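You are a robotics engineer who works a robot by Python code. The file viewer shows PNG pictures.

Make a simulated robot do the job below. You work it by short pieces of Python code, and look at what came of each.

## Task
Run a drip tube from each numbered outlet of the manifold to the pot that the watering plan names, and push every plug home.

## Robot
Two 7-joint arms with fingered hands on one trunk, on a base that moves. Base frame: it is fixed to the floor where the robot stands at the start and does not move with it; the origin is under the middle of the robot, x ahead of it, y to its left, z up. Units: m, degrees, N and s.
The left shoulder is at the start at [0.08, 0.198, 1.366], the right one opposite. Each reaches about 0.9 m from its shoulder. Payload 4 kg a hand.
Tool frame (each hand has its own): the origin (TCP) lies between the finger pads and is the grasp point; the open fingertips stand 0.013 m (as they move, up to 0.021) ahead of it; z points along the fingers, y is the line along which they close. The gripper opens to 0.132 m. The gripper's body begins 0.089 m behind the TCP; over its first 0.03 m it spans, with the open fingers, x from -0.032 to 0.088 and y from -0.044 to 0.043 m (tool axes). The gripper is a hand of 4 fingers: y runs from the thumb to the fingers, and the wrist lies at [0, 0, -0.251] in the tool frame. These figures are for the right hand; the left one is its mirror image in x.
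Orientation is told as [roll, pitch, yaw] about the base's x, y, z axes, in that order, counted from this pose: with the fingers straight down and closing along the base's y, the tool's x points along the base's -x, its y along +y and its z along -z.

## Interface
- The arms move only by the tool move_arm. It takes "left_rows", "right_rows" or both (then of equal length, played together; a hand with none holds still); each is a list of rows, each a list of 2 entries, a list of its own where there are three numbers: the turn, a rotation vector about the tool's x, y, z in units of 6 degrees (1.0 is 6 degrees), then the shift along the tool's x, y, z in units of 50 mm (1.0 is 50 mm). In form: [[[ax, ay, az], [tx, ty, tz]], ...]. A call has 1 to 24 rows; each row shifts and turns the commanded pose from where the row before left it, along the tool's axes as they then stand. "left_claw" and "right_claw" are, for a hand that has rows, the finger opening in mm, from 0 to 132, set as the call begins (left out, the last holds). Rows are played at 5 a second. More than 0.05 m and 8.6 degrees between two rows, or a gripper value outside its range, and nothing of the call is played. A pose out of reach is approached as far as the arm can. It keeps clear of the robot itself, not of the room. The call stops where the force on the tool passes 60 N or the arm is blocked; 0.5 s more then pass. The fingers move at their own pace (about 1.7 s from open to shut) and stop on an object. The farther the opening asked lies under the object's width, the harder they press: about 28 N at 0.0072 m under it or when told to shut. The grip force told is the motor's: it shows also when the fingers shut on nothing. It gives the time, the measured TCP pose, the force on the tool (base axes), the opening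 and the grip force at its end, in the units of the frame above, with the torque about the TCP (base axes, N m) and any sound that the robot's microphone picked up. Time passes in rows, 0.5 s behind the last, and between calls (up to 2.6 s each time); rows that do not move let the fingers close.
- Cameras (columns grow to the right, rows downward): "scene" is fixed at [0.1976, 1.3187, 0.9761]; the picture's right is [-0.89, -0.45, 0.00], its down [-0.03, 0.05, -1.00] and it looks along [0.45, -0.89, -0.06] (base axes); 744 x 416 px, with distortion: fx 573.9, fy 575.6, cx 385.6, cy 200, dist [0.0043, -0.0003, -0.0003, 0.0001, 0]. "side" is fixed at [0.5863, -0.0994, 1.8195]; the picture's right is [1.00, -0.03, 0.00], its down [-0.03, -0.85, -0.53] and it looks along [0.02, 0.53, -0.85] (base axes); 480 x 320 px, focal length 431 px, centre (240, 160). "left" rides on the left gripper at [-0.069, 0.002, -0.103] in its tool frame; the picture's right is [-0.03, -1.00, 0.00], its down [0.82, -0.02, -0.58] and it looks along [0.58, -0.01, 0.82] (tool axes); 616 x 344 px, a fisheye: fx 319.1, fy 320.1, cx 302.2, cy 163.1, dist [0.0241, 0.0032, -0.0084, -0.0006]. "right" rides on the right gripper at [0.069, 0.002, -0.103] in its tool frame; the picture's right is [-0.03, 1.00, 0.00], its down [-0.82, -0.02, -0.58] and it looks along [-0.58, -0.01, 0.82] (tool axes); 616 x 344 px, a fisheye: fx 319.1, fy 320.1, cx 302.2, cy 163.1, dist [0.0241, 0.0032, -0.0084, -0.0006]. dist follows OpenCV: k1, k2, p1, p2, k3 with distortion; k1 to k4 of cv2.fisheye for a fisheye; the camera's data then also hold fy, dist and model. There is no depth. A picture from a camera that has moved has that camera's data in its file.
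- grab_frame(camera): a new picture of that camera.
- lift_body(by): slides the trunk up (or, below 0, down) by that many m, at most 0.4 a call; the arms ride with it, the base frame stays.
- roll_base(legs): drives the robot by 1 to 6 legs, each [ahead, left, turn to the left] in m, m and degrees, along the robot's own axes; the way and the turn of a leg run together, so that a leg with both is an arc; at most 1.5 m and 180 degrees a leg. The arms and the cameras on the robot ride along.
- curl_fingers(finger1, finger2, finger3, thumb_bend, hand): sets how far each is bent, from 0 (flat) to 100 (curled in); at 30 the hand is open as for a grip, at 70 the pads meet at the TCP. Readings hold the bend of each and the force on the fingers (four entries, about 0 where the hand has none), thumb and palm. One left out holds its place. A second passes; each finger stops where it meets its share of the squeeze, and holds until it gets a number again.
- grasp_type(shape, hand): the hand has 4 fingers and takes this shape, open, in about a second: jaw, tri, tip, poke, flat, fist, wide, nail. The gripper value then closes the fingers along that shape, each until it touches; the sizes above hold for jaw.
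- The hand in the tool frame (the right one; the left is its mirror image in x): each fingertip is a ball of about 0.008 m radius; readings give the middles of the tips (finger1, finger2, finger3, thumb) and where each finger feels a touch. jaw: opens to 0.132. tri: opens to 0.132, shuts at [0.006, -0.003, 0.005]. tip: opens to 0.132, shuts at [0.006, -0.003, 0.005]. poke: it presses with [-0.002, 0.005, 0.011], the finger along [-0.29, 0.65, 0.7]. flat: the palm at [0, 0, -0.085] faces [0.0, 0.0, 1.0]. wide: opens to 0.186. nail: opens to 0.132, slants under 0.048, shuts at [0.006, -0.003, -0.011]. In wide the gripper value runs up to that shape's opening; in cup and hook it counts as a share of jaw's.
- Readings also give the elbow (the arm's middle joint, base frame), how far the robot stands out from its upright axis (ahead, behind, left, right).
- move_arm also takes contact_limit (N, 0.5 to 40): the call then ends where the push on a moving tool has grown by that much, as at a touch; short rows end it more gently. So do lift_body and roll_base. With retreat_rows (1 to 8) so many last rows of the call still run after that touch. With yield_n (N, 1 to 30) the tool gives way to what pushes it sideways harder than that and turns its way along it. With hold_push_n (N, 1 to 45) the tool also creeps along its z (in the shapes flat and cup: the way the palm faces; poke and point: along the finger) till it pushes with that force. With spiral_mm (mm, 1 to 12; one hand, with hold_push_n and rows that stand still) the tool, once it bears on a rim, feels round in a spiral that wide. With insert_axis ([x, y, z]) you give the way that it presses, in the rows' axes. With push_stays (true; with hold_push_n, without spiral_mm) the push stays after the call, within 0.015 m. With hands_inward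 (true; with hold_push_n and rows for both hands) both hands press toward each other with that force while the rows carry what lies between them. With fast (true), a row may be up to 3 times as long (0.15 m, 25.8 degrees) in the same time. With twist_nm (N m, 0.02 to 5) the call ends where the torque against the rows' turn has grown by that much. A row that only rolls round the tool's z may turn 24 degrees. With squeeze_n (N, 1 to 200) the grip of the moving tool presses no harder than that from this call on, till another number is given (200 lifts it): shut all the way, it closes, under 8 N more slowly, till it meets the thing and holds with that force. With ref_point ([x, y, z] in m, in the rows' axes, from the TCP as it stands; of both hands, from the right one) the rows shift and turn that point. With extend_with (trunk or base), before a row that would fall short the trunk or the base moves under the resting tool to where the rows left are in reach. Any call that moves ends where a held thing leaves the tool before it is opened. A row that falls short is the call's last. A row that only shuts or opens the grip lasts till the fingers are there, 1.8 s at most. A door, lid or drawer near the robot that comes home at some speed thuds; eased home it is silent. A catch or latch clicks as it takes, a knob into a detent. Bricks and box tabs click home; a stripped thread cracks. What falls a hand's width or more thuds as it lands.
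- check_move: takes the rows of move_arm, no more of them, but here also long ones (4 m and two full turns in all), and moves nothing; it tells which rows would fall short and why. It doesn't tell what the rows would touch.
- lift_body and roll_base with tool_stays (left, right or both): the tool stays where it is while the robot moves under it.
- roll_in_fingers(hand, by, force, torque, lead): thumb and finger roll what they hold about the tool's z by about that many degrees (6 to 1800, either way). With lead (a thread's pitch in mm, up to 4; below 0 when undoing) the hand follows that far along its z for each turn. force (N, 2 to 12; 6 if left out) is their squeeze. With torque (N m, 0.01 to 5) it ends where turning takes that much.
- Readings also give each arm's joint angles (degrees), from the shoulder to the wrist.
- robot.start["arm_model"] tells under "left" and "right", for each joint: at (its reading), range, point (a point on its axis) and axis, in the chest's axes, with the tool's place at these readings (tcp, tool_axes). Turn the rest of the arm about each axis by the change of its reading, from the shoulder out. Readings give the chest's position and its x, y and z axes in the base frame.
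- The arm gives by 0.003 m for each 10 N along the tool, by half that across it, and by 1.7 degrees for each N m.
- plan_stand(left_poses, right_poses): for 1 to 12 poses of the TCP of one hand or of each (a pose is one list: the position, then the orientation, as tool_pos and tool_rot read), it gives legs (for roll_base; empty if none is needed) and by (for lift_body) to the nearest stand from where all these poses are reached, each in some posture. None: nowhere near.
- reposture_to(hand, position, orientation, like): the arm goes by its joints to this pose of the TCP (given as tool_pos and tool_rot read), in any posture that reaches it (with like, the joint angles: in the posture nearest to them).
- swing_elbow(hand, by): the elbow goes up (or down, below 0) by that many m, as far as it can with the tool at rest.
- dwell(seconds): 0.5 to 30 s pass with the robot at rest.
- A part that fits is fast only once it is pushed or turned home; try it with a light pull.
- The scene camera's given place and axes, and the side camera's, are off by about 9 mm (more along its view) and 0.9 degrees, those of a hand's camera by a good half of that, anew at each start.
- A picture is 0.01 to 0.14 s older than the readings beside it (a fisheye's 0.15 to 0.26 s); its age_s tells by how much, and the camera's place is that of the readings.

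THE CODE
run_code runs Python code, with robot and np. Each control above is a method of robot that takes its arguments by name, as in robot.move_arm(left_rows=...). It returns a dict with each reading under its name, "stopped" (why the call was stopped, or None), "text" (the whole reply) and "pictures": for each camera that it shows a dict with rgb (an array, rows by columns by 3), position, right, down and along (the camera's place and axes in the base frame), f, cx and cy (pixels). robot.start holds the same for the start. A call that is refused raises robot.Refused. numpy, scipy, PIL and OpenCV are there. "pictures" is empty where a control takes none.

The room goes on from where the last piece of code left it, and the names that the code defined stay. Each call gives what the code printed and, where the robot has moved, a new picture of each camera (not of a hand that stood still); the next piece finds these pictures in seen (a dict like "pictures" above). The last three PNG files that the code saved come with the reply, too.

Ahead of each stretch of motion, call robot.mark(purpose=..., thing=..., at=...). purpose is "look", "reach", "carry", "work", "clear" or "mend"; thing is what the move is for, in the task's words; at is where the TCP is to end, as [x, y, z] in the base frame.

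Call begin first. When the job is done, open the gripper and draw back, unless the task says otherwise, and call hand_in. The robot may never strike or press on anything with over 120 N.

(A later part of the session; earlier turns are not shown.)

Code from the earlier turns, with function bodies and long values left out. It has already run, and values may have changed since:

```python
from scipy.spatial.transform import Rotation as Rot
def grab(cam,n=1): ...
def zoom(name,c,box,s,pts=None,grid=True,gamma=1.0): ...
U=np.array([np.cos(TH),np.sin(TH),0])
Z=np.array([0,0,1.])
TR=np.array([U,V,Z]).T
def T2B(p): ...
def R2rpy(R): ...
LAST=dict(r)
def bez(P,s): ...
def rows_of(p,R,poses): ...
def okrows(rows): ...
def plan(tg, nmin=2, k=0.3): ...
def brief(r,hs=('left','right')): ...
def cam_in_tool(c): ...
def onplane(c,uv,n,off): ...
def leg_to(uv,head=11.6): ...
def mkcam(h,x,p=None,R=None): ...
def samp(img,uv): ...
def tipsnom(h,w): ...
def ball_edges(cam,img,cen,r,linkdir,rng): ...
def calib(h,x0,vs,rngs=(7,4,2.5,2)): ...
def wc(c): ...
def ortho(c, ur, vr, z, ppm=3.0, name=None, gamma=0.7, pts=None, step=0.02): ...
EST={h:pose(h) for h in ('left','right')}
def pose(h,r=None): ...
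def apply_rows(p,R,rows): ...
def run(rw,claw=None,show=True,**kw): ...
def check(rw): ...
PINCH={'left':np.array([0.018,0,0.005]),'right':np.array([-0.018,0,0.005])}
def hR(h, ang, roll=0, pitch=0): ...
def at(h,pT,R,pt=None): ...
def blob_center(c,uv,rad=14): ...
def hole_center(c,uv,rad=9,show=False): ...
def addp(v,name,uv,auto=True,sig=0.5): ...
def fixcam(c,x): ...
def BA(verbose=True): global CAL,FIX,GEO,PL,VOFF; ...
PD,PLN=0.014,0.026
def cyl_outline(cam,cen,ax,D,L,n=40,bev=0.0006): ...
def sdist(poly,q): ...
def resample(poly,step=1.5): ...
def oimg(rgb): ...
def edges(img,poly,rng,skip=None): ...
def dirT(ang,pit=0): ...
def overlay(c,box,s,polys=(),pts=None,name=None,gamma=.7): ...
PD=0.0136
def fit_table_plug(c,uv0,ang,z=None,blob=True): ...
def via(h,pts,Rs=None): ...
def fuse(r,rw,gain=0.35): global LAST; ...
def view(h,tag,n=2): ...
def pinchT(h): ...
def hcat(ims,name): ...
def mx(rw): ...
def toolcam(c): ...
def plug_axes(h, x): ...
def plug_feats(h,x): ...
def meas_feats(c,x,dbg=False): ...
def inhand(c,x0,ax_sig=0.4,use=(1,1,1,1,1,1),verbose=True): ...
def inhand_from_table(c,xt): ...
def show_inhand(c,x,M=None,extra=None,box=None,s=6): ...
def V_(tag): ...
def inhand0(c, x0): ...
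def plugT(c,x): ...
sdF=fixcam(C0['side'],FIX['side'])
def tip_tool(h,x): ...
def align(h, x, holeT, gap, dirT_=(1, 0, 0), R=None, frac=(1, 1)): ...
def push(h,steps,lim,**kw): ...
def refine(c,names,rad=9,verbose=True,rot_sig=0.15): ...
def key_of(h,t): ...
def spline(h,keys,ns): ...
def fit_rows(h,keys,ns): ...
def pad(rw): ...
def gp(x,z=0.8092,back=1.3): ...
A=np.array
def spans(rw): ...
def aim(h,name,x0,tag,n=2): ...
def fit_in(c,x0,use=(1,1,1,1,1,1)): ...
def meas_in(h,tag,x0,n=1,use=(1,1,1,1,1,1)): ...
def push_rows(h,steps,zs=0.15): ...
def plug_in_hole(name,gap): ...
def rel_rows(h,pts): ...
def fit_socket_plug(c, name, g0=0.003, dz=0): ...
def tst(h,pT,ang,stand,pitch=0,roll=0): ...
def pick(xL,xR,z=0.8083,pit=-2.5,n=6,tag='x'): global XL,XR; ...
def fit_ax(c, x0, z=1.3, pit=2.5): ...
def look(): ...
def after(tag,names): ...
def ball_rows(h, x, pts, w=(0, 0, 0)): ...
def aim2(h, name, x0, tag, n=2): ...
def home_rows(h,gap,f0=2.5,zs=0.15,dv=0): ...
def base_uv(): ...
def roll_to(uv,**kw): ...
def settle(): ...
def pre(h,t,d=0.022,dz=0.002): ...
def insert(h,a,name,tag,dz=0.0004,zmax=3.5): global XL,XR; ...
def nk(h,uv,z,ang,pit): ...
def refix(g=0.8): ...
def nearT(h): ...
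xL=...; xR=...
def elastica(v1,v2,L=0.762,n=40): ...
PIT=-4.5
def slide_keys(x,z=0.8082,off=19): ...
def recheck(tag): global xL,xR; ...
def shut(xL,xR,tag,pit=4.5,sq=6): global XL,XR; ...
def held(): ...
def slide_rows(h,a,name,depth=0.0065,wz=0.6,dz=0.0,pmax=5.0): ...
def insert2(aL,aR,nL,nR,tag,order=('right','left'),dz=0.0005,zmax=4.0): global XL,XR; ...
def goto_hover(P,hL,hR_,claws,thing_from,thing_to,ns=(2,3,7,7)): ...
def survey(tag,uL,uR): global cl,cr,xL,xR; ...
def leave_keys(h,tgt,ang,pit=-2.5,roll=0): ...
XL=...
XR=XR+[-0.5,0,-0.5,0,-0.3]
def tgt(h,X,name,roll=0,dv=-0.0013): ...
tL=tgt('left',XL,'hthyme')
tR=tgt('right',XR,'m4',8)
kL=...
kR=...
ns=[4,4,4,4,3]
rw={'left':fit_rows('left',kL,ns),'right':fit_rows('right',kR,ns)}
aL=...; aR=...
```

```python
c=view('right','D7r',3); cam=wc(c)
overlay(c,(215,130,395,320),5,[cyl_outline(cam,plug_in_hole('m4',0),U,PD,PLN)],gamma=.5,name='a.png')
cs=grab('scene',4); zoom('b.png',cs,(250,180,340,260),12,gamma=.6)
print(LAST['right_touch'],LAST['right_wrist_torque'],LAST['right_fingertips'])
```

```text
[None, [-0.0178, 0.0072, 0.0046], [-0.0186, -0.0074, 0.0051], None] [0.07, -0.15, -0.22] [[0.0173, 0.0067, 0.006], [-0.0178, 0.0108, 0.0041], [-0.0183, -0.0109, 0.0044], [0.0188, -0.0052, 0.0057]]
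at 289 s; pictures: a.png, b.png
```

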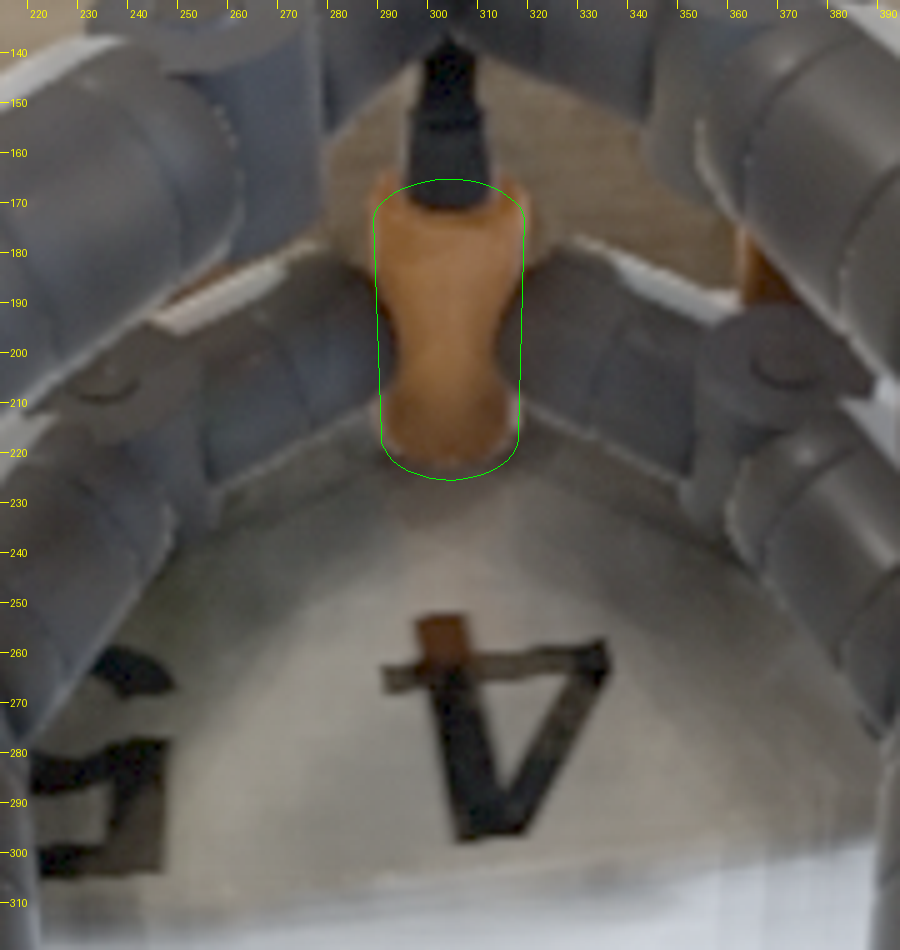

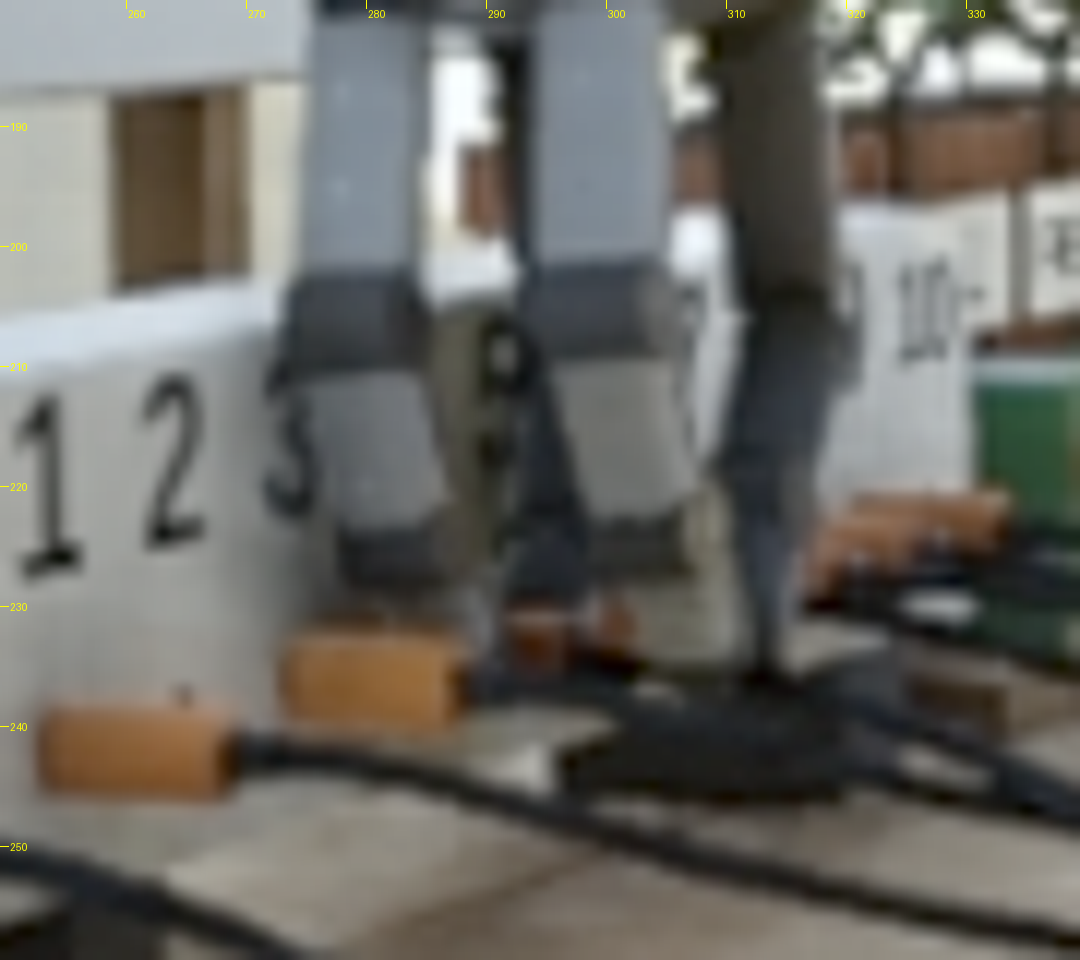

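```python
p,R=EST['right']; pin=p+R@PINCH['right']; R2=Rot.from_rotvec(TR@np.radians([0,-3.2,-1.9])).as_matrix()@R
seq=[(-1,0.5),(0,1),(2.5,1),(5,1),(7.5,1),(9.5,1),(5,1),(1,1)]; out=[]
for a,f in seq:
    Rk=Rot.from_rotvec(TR@np.radians([0,-3.2,-1.9])*f).as_matrix()@R
    out.append((pin+(U+Z*0.15)*a/1000-Rk@PINCH['right'],Rk))
r=run({'right':rows_of(p,R,out)},contact_limit=24,retreat_rows=2)
c,x,M=meas_in('right','D8r',XR,1,(1,1,0,1,1,0)); print(plugT(c,x),r['right_wrist_torque'])
overlay(c,(215,130,395,320),5,[cyl_outline(wc(c),plug_in_hole('m4',0),U,PD,PLN)],gamma=.5,name='a.png')
```

```text
right meas-pred mm [ 0.2 -0.5 -0. ] deg [-0.25 -0.01  0.22]
t 291.0 stopped None base [0.209, 0.5675, 11.4] chest [0.2097, 0.5683, 1.3652]
  >> right joints allow a turn about the tool's z of: [130.0, -220.0]
  >> heard: snap
  >> stops so far: 1
right T [-0.0257  0.0449  0.858 ] rot [7.7, 2.7, 12.1] F(T) [-1.8  0.2 -0.8] w 0.0 g 19.9 ff [0.1, 15.5, 16.2, 0.0, 0.1, 0.0] q [  5  20  18  61 142 127  41]
right inhand [ 0.51  0.05  4.95 -0.08 -0.5 ] res [-0.04  0.03  0.    0.01 -0.01  0.  ]
(array([0.0181, 0.0469, 0.8458]), array([ 0.9984,  0.0063, -0.0561])) [0.0, 0.04, 0.04]
at 291 s; pictures: scene, side, a.png
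```

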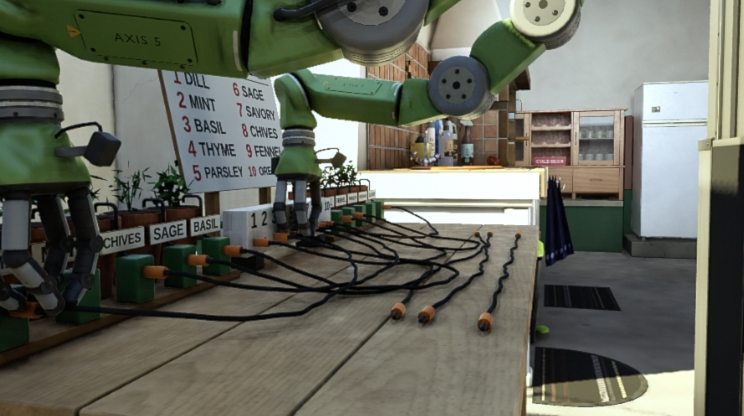

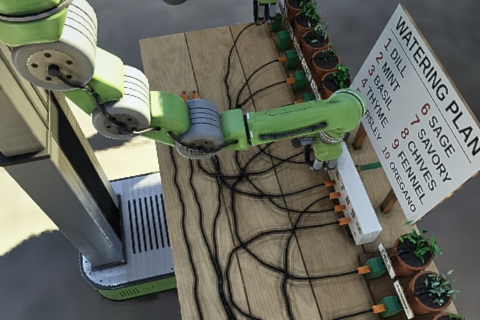

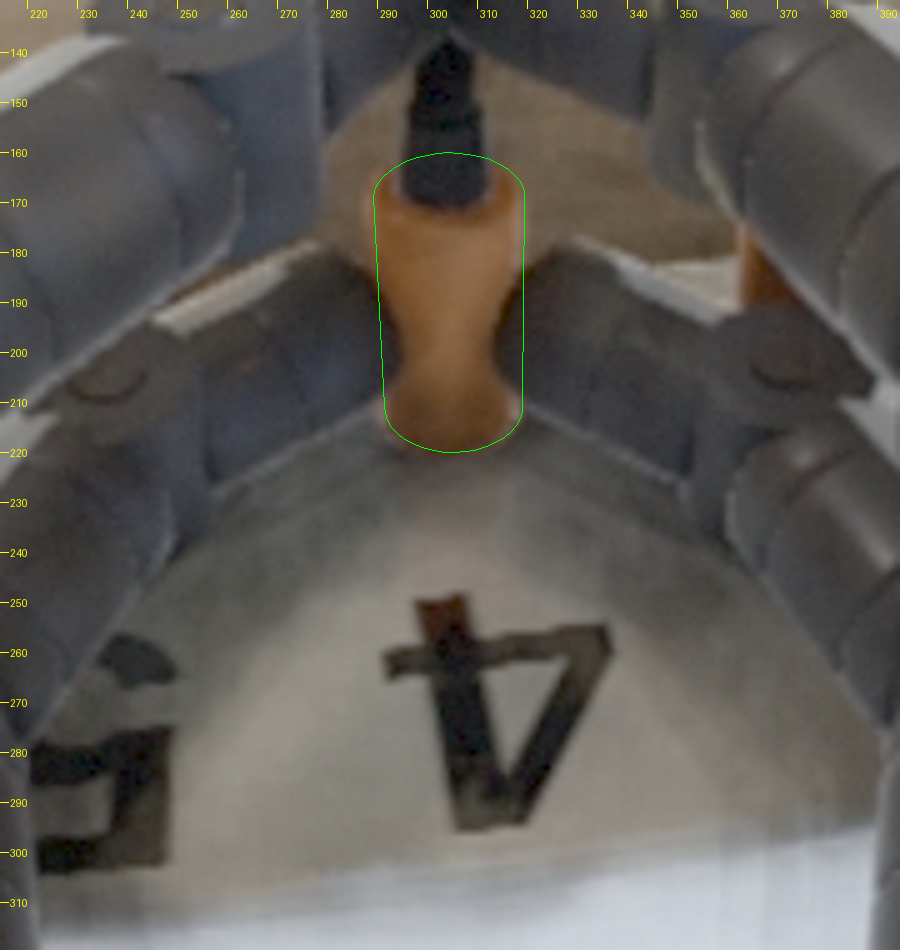

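```python
if goto_hover((-0.672,-0.03),([-0.268,0.366,0.880],0,5),([-0.272,-0.384,0.880],0,5),dict(left=24,right=18),'plugs at outlet 4 and THYME','drip tube plugs (tube for outlet 5 and PARSLEY)',ns=(2,3,4,6)):
    cl=view('left','C_l0'); cr=view('right','C_r0')
    xL,oL,_=fit_table_plug(cl,(-0.289,0.364),92); xR,oR,_=fit_table_plug(cr,(-0.295,-0.385),-78); print(xL,xR)
    eL,o2L,_=fit_table_plug(cl,(-0.322,0.369),84); eR,o2R,_=fit_table_plug(cr,(-0.323,-0.384),-88); print(eL,eR)
    hcat([overlay(cl,(150,0,460,240),2.5,[oL,o2L]),overlay(cr,(150,0,460,240),2.5,[oR,o2R])],'a.png')
    cd=grab('side',2); s=dict(sdF); s['rgb']=cd['rgb']; ortho(s,(-0.46,0.06),(-0.5,0.68),0.81,1.25,'b.png',step=0.05)
```

```text
{'left': (np.float64(2.3), 27, 15), 'right': (np.float64(3.2), 35, 15)} [-0.0835 -0.2794  0.    ]
every row is in reach
   left meas-pred mm [-1.5  0.   0.9] deg [ 0.1  -0.3  -0.19]
   right meas-pred mm [0.1 0.7 0.1] deg [0.2  0.3  0.02]
t 295.9 stopped None base [0.2089, 0.5675, 11.3] chest [0.2076, 0.5679, 1.3658]
  >> left joints allow a turn about the tool's z of: [190.0, -170.0]
  >> right joints allow a turn about the tool's z of: [170.0, -190.0]
  >> stops so far: 1
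left T [-0.2043  0.6455  0.8843] rot [-0.1, 5.3, -168.6] F(T) [ 0.1  0.3 -0.1] w 0.0246 g 0.1 ff [0.0, 0.0, 0.0, 0.0, 0.1, 0.0] q [ 35 -16  36  90 132 136   5]
right T [-0.2067 -0.1039  0.8835] rot [0.2, -4.7, 11.6] F(T) [ 0.2  0.7 -0.3] w 0.0182 g 0.0 ff [0.0, 0.0, 0.0, 0.0, 0.0, 0.0] q [ 29 -20  36  94 131 136  10]
t 297.7 stopped None base [0.183, 0.2816, 11.7] chest [0.185, 0.2763, 1.3654]
  >> stops so far: 1
left T [-0.2867  0.3714  0.8852] rot [-0.4, 5.2, -168.4] F(T) [-0.6 -0.7 -0.2] w 0.0246 g 0.1 ff [0.0, 0.0, 0.1, 0.0, 0.0, 0.0] q [ 35 -15  36  90 133 135   5]
right T [-0.2868 -0.3791  0.8822] rot [0.5, -5.0, 11.8] F(T) [0.1 0.9 0.5] w 0.0182 g 0.1 ff [0.0, 0.0, 0.1, 0.0, 0.0, 0.0] q [ 29 -20  36  95 132 136  11]
base [-0.6714 -0.0316] [-0.2678  0.3712  0.8811] [-0.2683 -0.379   0.8784]
[-292.0159  356.2366   95.9407] [-296.9473 -389.0584  -73.5605]
[-326.363   362.4502   88.8165] [-328.8695 -393.2962  -88.2692]
at 298 s; pictures: scene, right, left, side, a.png, b.png
```

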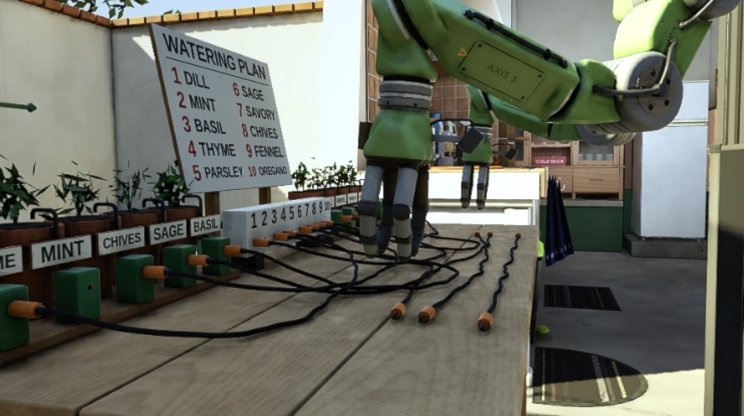

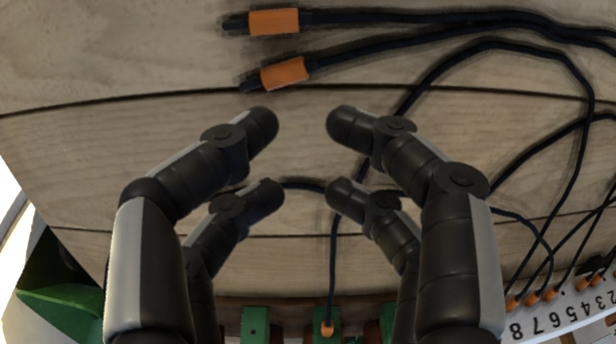

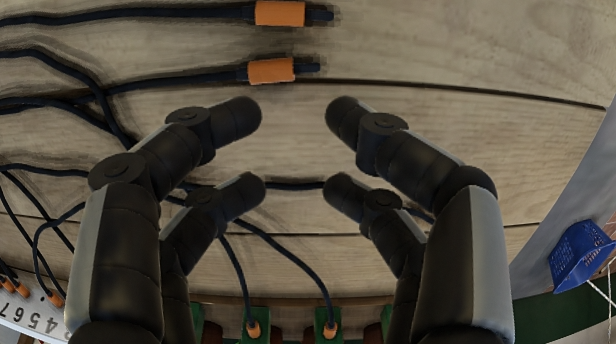

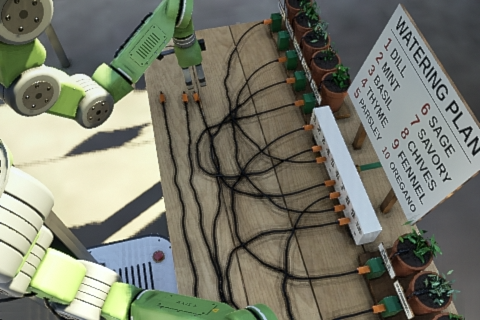

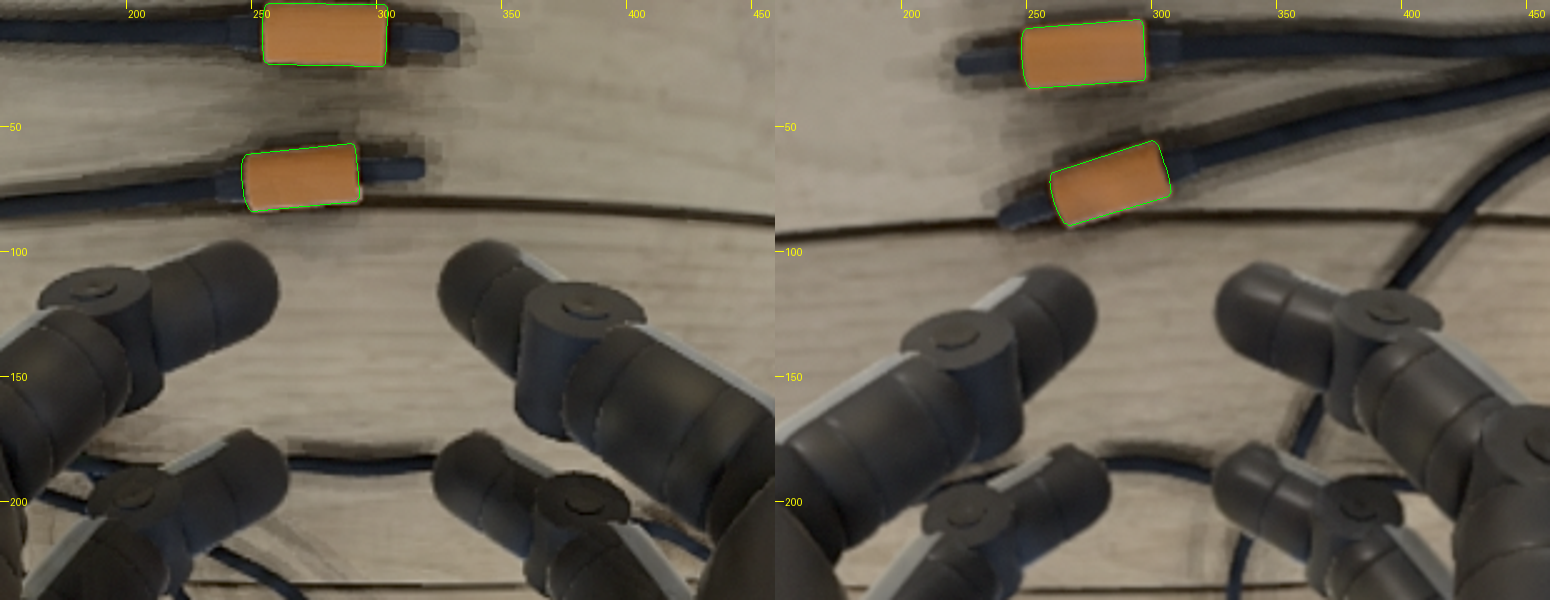

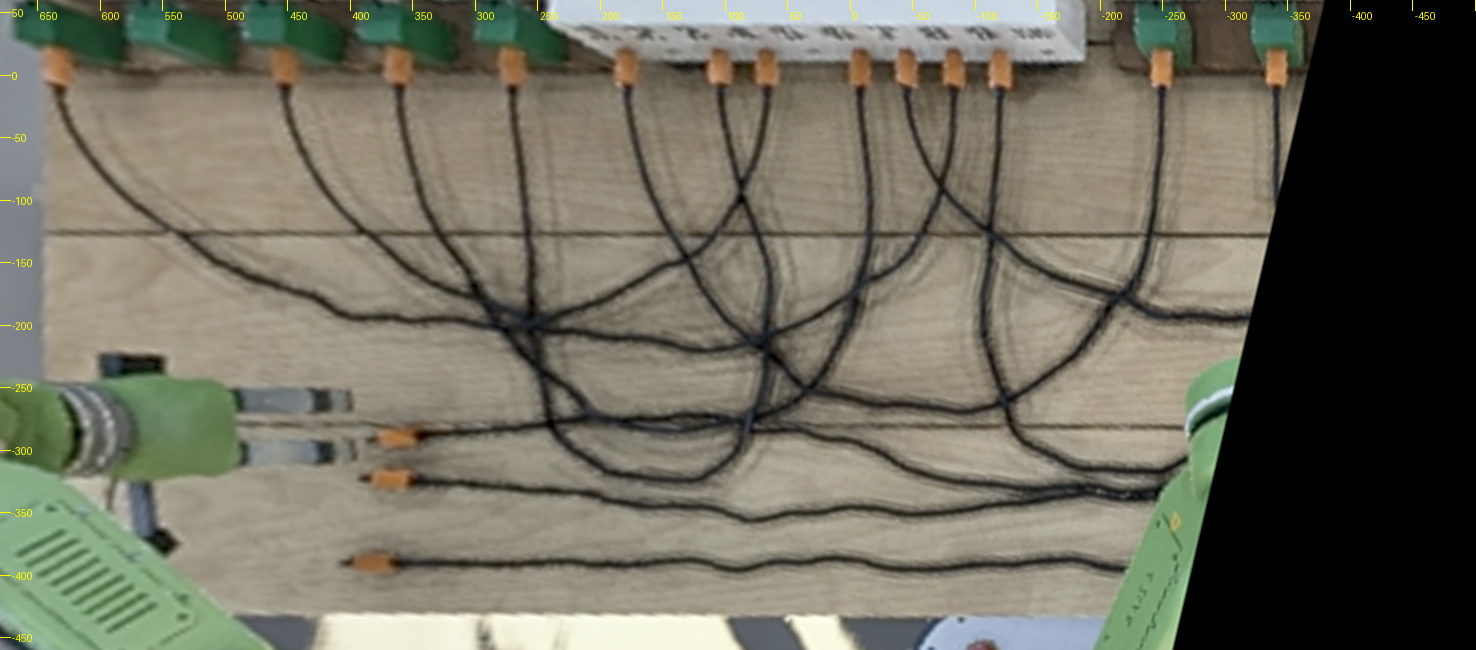

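```python
gL=A([(xL[0]+eL[0])/2000,xL[1]/1000+0.001]); gR=A([(xR[0]+eR[0])/2000-0.0003,xR[1]/1000-0.0005])
aLh=2; aRh=8.5
robot.mark(purpose='work',thing='drip tube plugs, raked apart from their neighbours',at=T2B([-0.27,0.362,0.82]).tolist())
rw={'left':fit_rows('left',[nk('left',gL,0.830,aLh,10),nk('left',gL,0.8105,aLh,10)],[4,3]),
    'right':fit_rows('right',[nk('right',gR,0.830,aRh,10),nk('right',gR,0.8105,aRh,10)],[4,3])}
if check(rw):
    r=run(rw,claw=dict(right=24),contact_limit=6)
    refix(); print(nearT('left'),nearT('right'))
```

```text
every row is in reach
   left meas-pred mm [ 1.5  1.8 -0.8] deg [-0.4   0.09 -0.17]
   right meas-pred mm [1.3 2.6 1.9] deg [-0.29 -0.04 -0.15]
t 301.1 stopped None base [0.1833, 0.2814, 11.7] chest [0.1837, 0.2841, 1.3651]
  >> left joints allow a turn about the tool's z of: [190.0, -150.0]
  >> right joints allow a turn about the tool's z of: [160.0, -180.0]
  >> stops so far: 1
left T [-0.2908  0.3596  0.8177] rot [0.4, 9.9, -166.5] F(T) [0.6 0.2 2.3] w 0.0247 g 0.0 ff [0.3, 0.1, 0.0, 0.0, 1.5, 0.1] q [ 36 -17  24  93 149 114  19]
right T [-0.2952 -0.3845  0.8204] rot [-0.3, -10.0, 20.0] F(T) [0.8 0.4 0.1] w 0.0241 g 0.1 ff [0.1, 0.1, 0.0, 0.0, 0.0, 0.0] q [ 34 -20  26  95 149 114  11]
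[-0.3079  0.3588  0.8098] [-0.3121 -0.3873  0.8121]
at 301 s; pictures: scene, right, left, side
```

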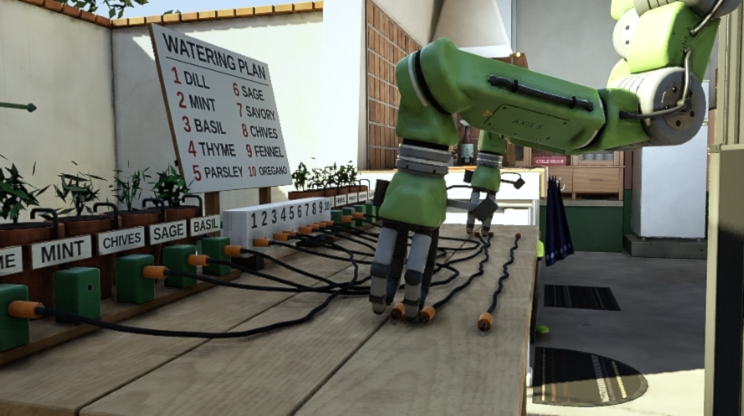

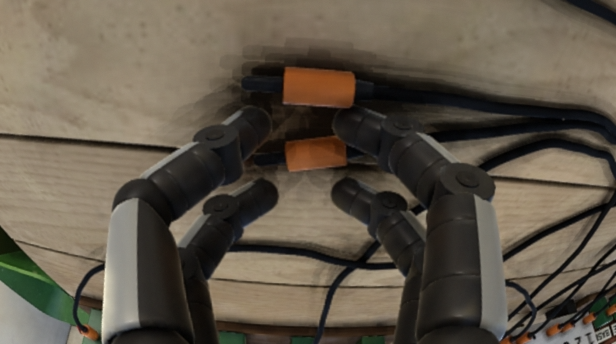

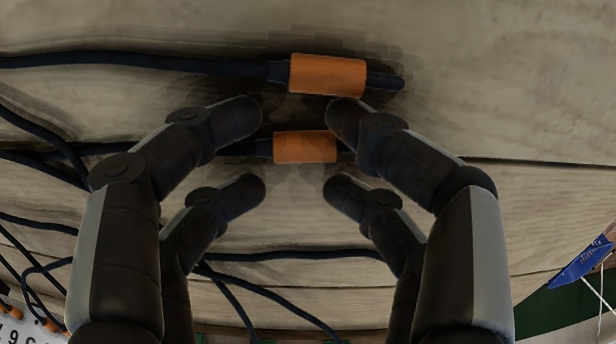

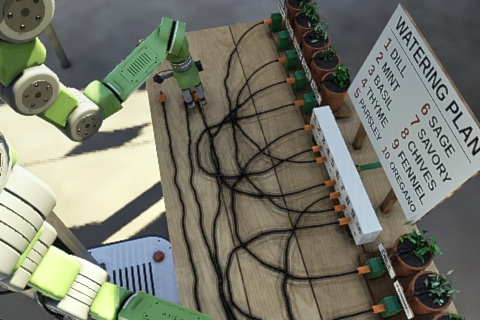

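```python
nL,nR=nearT('left'),nearT('right')
kL=[nk('left',nL[:2]+[0.019,0.002],0.8112,0,10),nk('left',nL[:2]+[0.017,0.003],0.836,4,9),(A([-0.268,0.370,0.848]),50,0,2),(A([-0.277,0.368,0.842]),90,0,PIT)]
kR=[nk('right',nR[:2]+[0.022,0.004],0.8108,10,10),nk('right',nR[:2]+[0.020,0.002],0.836,6,9),(A([-0.266,-0.402,0.850]),-40,0,2),(A([-0.275,-0.402,0.845]),-78,0,PIT)]
rw=pad({'left':fit_rows('left',kL,[4,3,6,6]),'right':fit_rows('right',kR,[4,3,6,6])}); print(mx(rw))
if check(rw):
    r=run(rw)
    survey('C1',(-0.277,0.362,90),(-0.279,-0.382,-78))
```

```text
{'left': (np.float64(8.2), 11, 20), 'right': (np.float64(8.1), 12, 20)}
every row is in reach
   left meas-pred mm [ 0.2  0.1 -0.2] deg [-0.3   0.3  -0.22]
   right meas-pred mm [-0.6  0.1 -1.2] deg [-0.12  0.08  0.11]
t 305.6 stopped None base [0.1833, 0.2814, 11.7] chest [0.1846, 0.2846, 1.3662]
  >> left joints allow a turn about the tool's z of: [280.0, -80.0]
  >> right joints allow a turn about the tool's z of: [90.0, -270.0]
  >> stops so far: 1
left T [-0.2768  0.3505  0.8482] rot [-0.3, -4.8, -78.6] F(T) [-1.2 -1.1  0.3] w 0.024 g 0.0 ff [0.0, 0.0, 0.0, 0.0, 0.0, 0.1] q [ 32  -6  22  89 130 140  95]
right T [-0.2793 -0.3847  0.8502] rot [-0.1, 4.4, -66.3] F(T) [-0.1 -0.2 -0.3] w 0.0241 g 0.0 ff [0.1, 0.1, 0.0, 0.1, 0.0, 0.0] q [ 30  -8  25  90 128 141  84]
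[-275.8209  364.5757   88.271 ] [-277.6147 -378.6394  -70.6473]
at 306 s; pictures: scene, right, left, side, a.png, b.png
```

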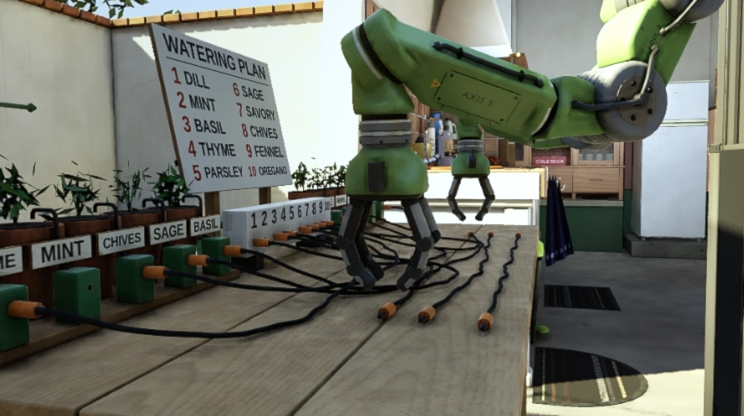

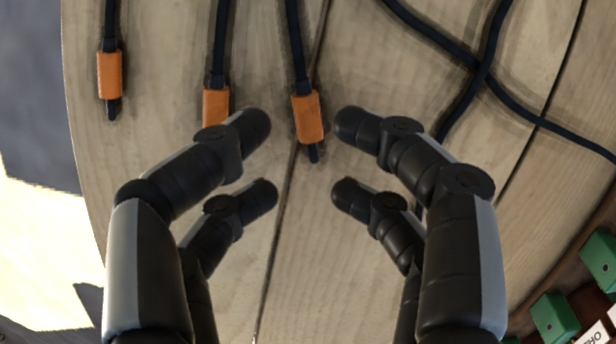

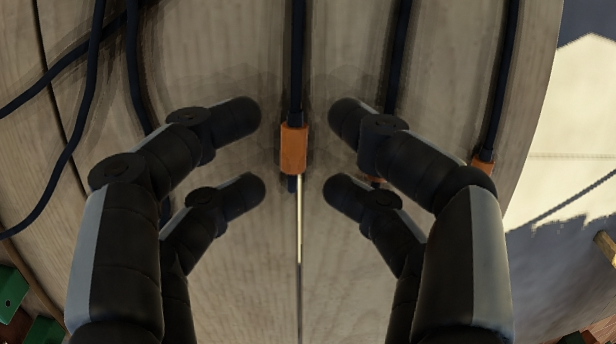

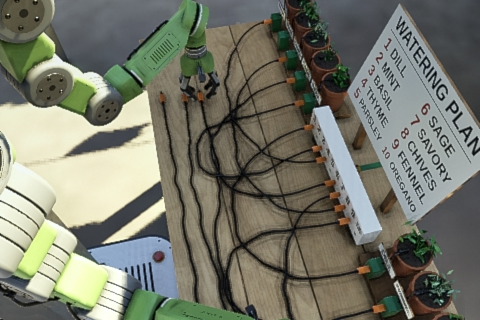

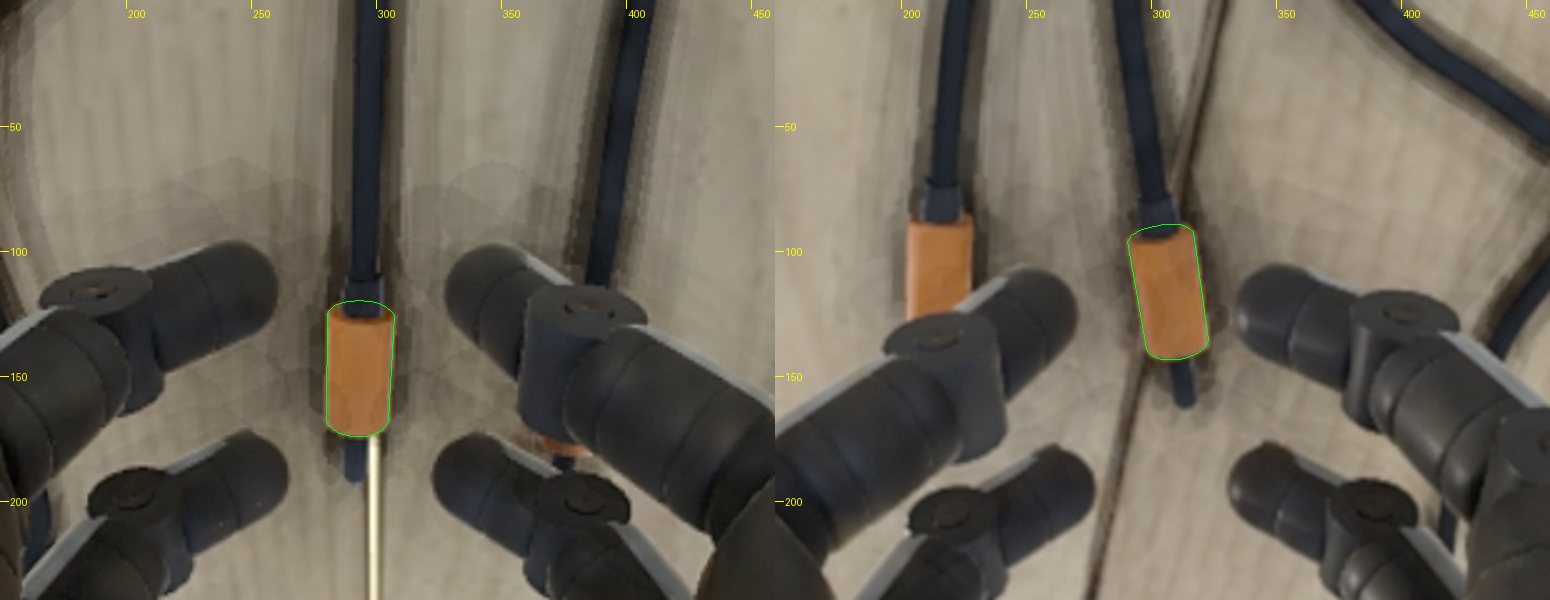

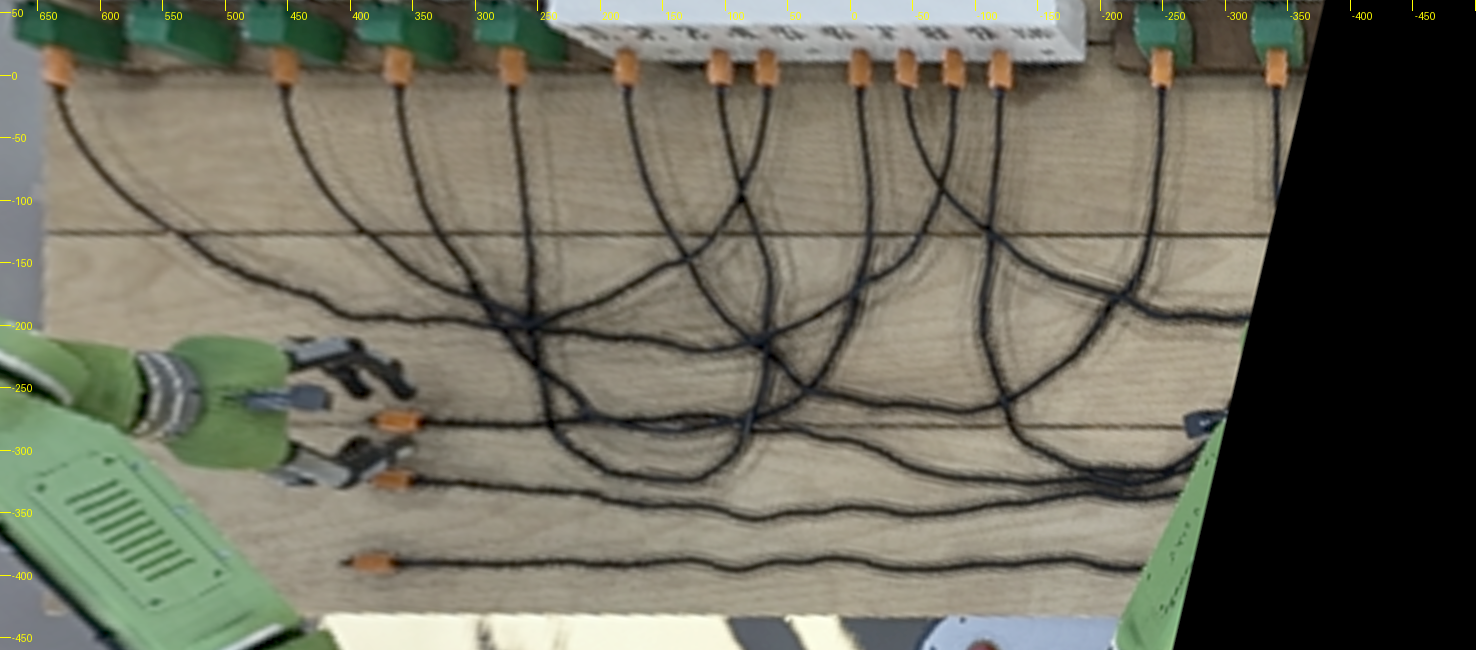

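```python
robot.mark(purpose='reach',thing='drip tube plugs (tube for outlet 5 and PARSLEY)',at=at('left',gp(xL),hR('left',xL[2]))['p'].tolist())
def down_keys(x,back=1.3,pit=PIT,z=0.8082): return [(gp(x,0.822,back),x[2],0,pit),(gp(x,z,back),x[2],0,pit)]
rw={'left':fit_rows('left',down_keys(xL,2.8,-3.5),[3,3]),'right':fit_rows('right',down_keys(xR),[3,3])}
r=run(pad(rw),claw=dict(left=19,right=19),contact_limit=9)
recheck('C2')
```

```text
left meas-pred mm [ 0.8 -0.5  0.8] deg [ 0.09 -0.2   0.04]
   right meas-pred mm [0.1 2.1 0.6] deg [-0.32 -0.01 -0.05]
t 308.1 stopped None base [0.1833, 0.2814, 11.7] chest [0.1841, 0.2841, 1.3654]
  >> left joints allow a turn about the tool's z of: [280.0, -70.0]
  >> right joints allow a turn about the tool's z of: [80.0, -270.0]
  >> stops so far: 1
left T [-0.2756  0.3436  0.8151] rot [0.2, -3.4, -80.1] F(T) [ 0.3 -1.   3.5] w 0.0178 g 0.1 ff [0.0, 2.3, 1.7, 0.1, 0.0, 0.0] q [ 31  -5  17  89 137 129 102]
right T [-0.2837 -0.3588  0.8152] rot [-0.1, 4.2, -59.1] F(T) [-0.6  0.4  5.2] w 0.0191 g 0.0 ff [0.1, 1.7, 2.9, 0.0, 0.0, 0.0] q [ 26  -8  20  90 135 132  87]
[-275.357   362.8481   87.375 ] [-278.1812 -376.4677  -70.5108]
[ 1.7  0.3  1.9 -0.9  3.4] [ 1.1 -0.6  1.8  0.2  4.2]
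at 308 s; pictures: scene, right, left, side
```

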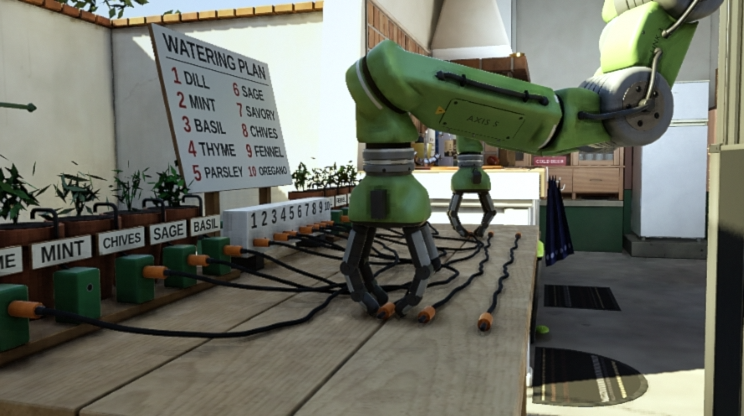

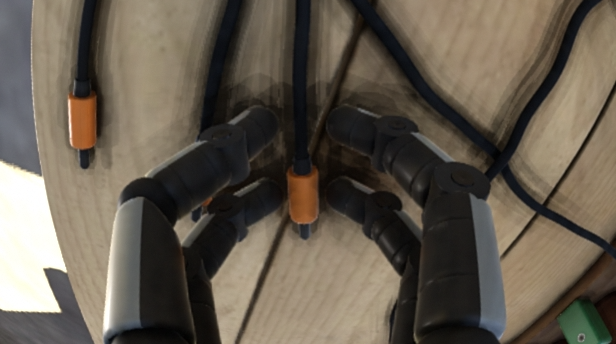

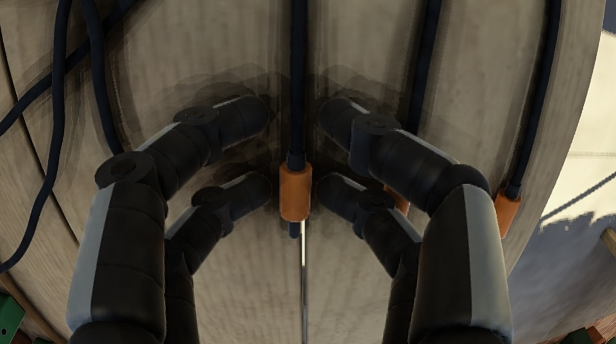

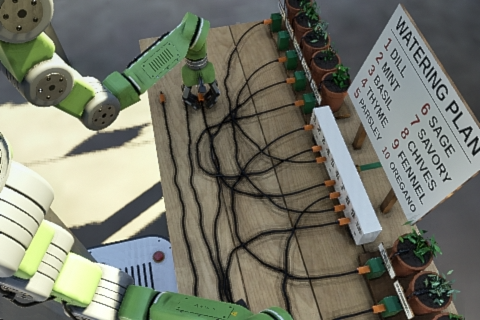

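```python
r=shut(xL,xR,'C',pit=4)
robot.mark(purpose='carry',thing='drip tube for outlet 5 and PARSLEY',at=T2B([-0.06,0.011,0.855]).tolist())
kL=[(A([-0.278,0.361,0.850]),89,0,2),(A([-0.303,0.356,0.892]),89,0,7),(A([-0.362,0.343,0.926]),87,0,10)]
kR=[(A([-0.286,-0.382,0.850]),-79,0,2),(A([-0.312,-0.390,0.892]),-86,0,7),(A([-0.362,-0.402,0.926]),-87,0,10)]
ns=[3,3,6]
rw={'left':fit_rows('left',kL,ns),'right':fit_rows('right',kR,ns)}
print(mx(rw),spans(rw)[1])
if held() and check(rw):
    r=run(rw); look()
    cl,XL,ML=meas_in('left','C_l4',XL); cr,XR,MR=meas_in('right','C_r4',XR)
```

```text
left meas-pred mm [ 1.3 -0.4  0.6] deg [ 0.09 -0.2   0.04]
   right meas-pred mm [0.3 2.3 0.2] deg [-0.44  0.06 -0.04]
t 309.6 stopped None base [0.1833, 0.2814, 11.7] chest [0.1866, 0.2843, 1.3655]
  >> left joints allow a turn about the tool's z of: [280.0, -70.0]
  >> right joints allow a turn about the tool's z of: [80.0, -270.0]
  >> stops so far: 1
left T [-0.2751  0.3437  0.8149] rot [0.2, -3.4, -80.1] F(T) [0.  0.2 3.3] w 0.0 g 5.6 ff [0.1, 7.5, 5.7, 0.0, 0.0, 0.0] q [ 31  -5  17  89 137 129 102]
right T [-0.2836 -0.3586  0.8148] rot [-0.2, 4.1, -59.1] F(T) [-0.5  0.9  2.6] w 0.0 g 6.0 ff [0.1, 5.2, 5.1, 0.0, 0.0, 0.0] q [ 26  -8  20  90 135 132  87]
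left inhand [1.57 0.38 1.27 1.06 6.13] res [-0.09  0.22 -0.12 -0.1   0.38 -0.19]
left on table [1.7  0.37 1.41 1.09 6.22]
left [[-0.018, 0.0077, 0.0066], [0.0186, 0.0125, 0.0053], [0.0185, -0.013, 0.0053], [-0.0186, -0.0078, 0.0074]]
right inhand [ 1.14 -0.23  1.82 -0.99  7.81] res [ 0.03 -0.03  0.   -0.    0.    0.  ]
right on table [ 0.74 -0.23  1.39 -0.99  7.52]
right [[0.0173, 0.0085, 0.0061], [-0.0173, 0.0127, 0.0048], [-0.0172, -0.0132, 0.0048], [0.0187, -0.006, 0.0067]]
{'left': (np.float64(2.1), 18, 12), 'right': (np.float64(4.1), 17, 12)} [740. 741. 743. 744. 745. 746. 746. 746. 746. 746. 745. 745.]
every row is in reach
   left meas-pred mm [-0.  -0.6 -1.4] deg [-0.3  -0.08  0.58]
   right meas-pred mm [-0.9  0.9 -0.8] deg [ 0.09  0.2  -0.23]
t 313.2 stopped None base [0.1833, 0.2814, 11.7] chest [0.1855, 0.2845, 1.3661]
  >> left joints allow a turn about the tool's z of: [70.0, -100.0]
  >> right joints allow a turn about the tool's z of: [100.0, -80.0]
  >> stops so far: 1
left T [-0.363   0.3238  0.9264] rot [0.1, 9.7, -80.8] F(T) [ 0.7 -0.6 -0.5] w 0.0 g 5.9 ff [0.0, 5.7, 5.8, 0.0, 0.1, 0.0] q [ 26 -32  38 113 109 150  86]
right T [-0.3639 -0.3826  0.927 ] rot [-0.2, -9.9, -75.6] F(T) [ 0.1  0.1 -0.4] w 0.0 g 5.9 ff [0.0, 4.9, 4.6, 0.0, 0.1, 0.0] q [ 28 -31  38 112 109 150  84]
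left inhand [ 1.78  0.73  2.25 -0.04  6.11] res [-0.16  0.41 -0.16 -0.11  0.44 -0.2 ]
right inhand [ 0.77 -0.5   2.63 -1.46  3.69] res [-0.04  0.05 -0.01 -0.1   0.42 -0.2 ]
at 315 s; pictures: scene, right, left, side, c.png, a.png, b.png
```

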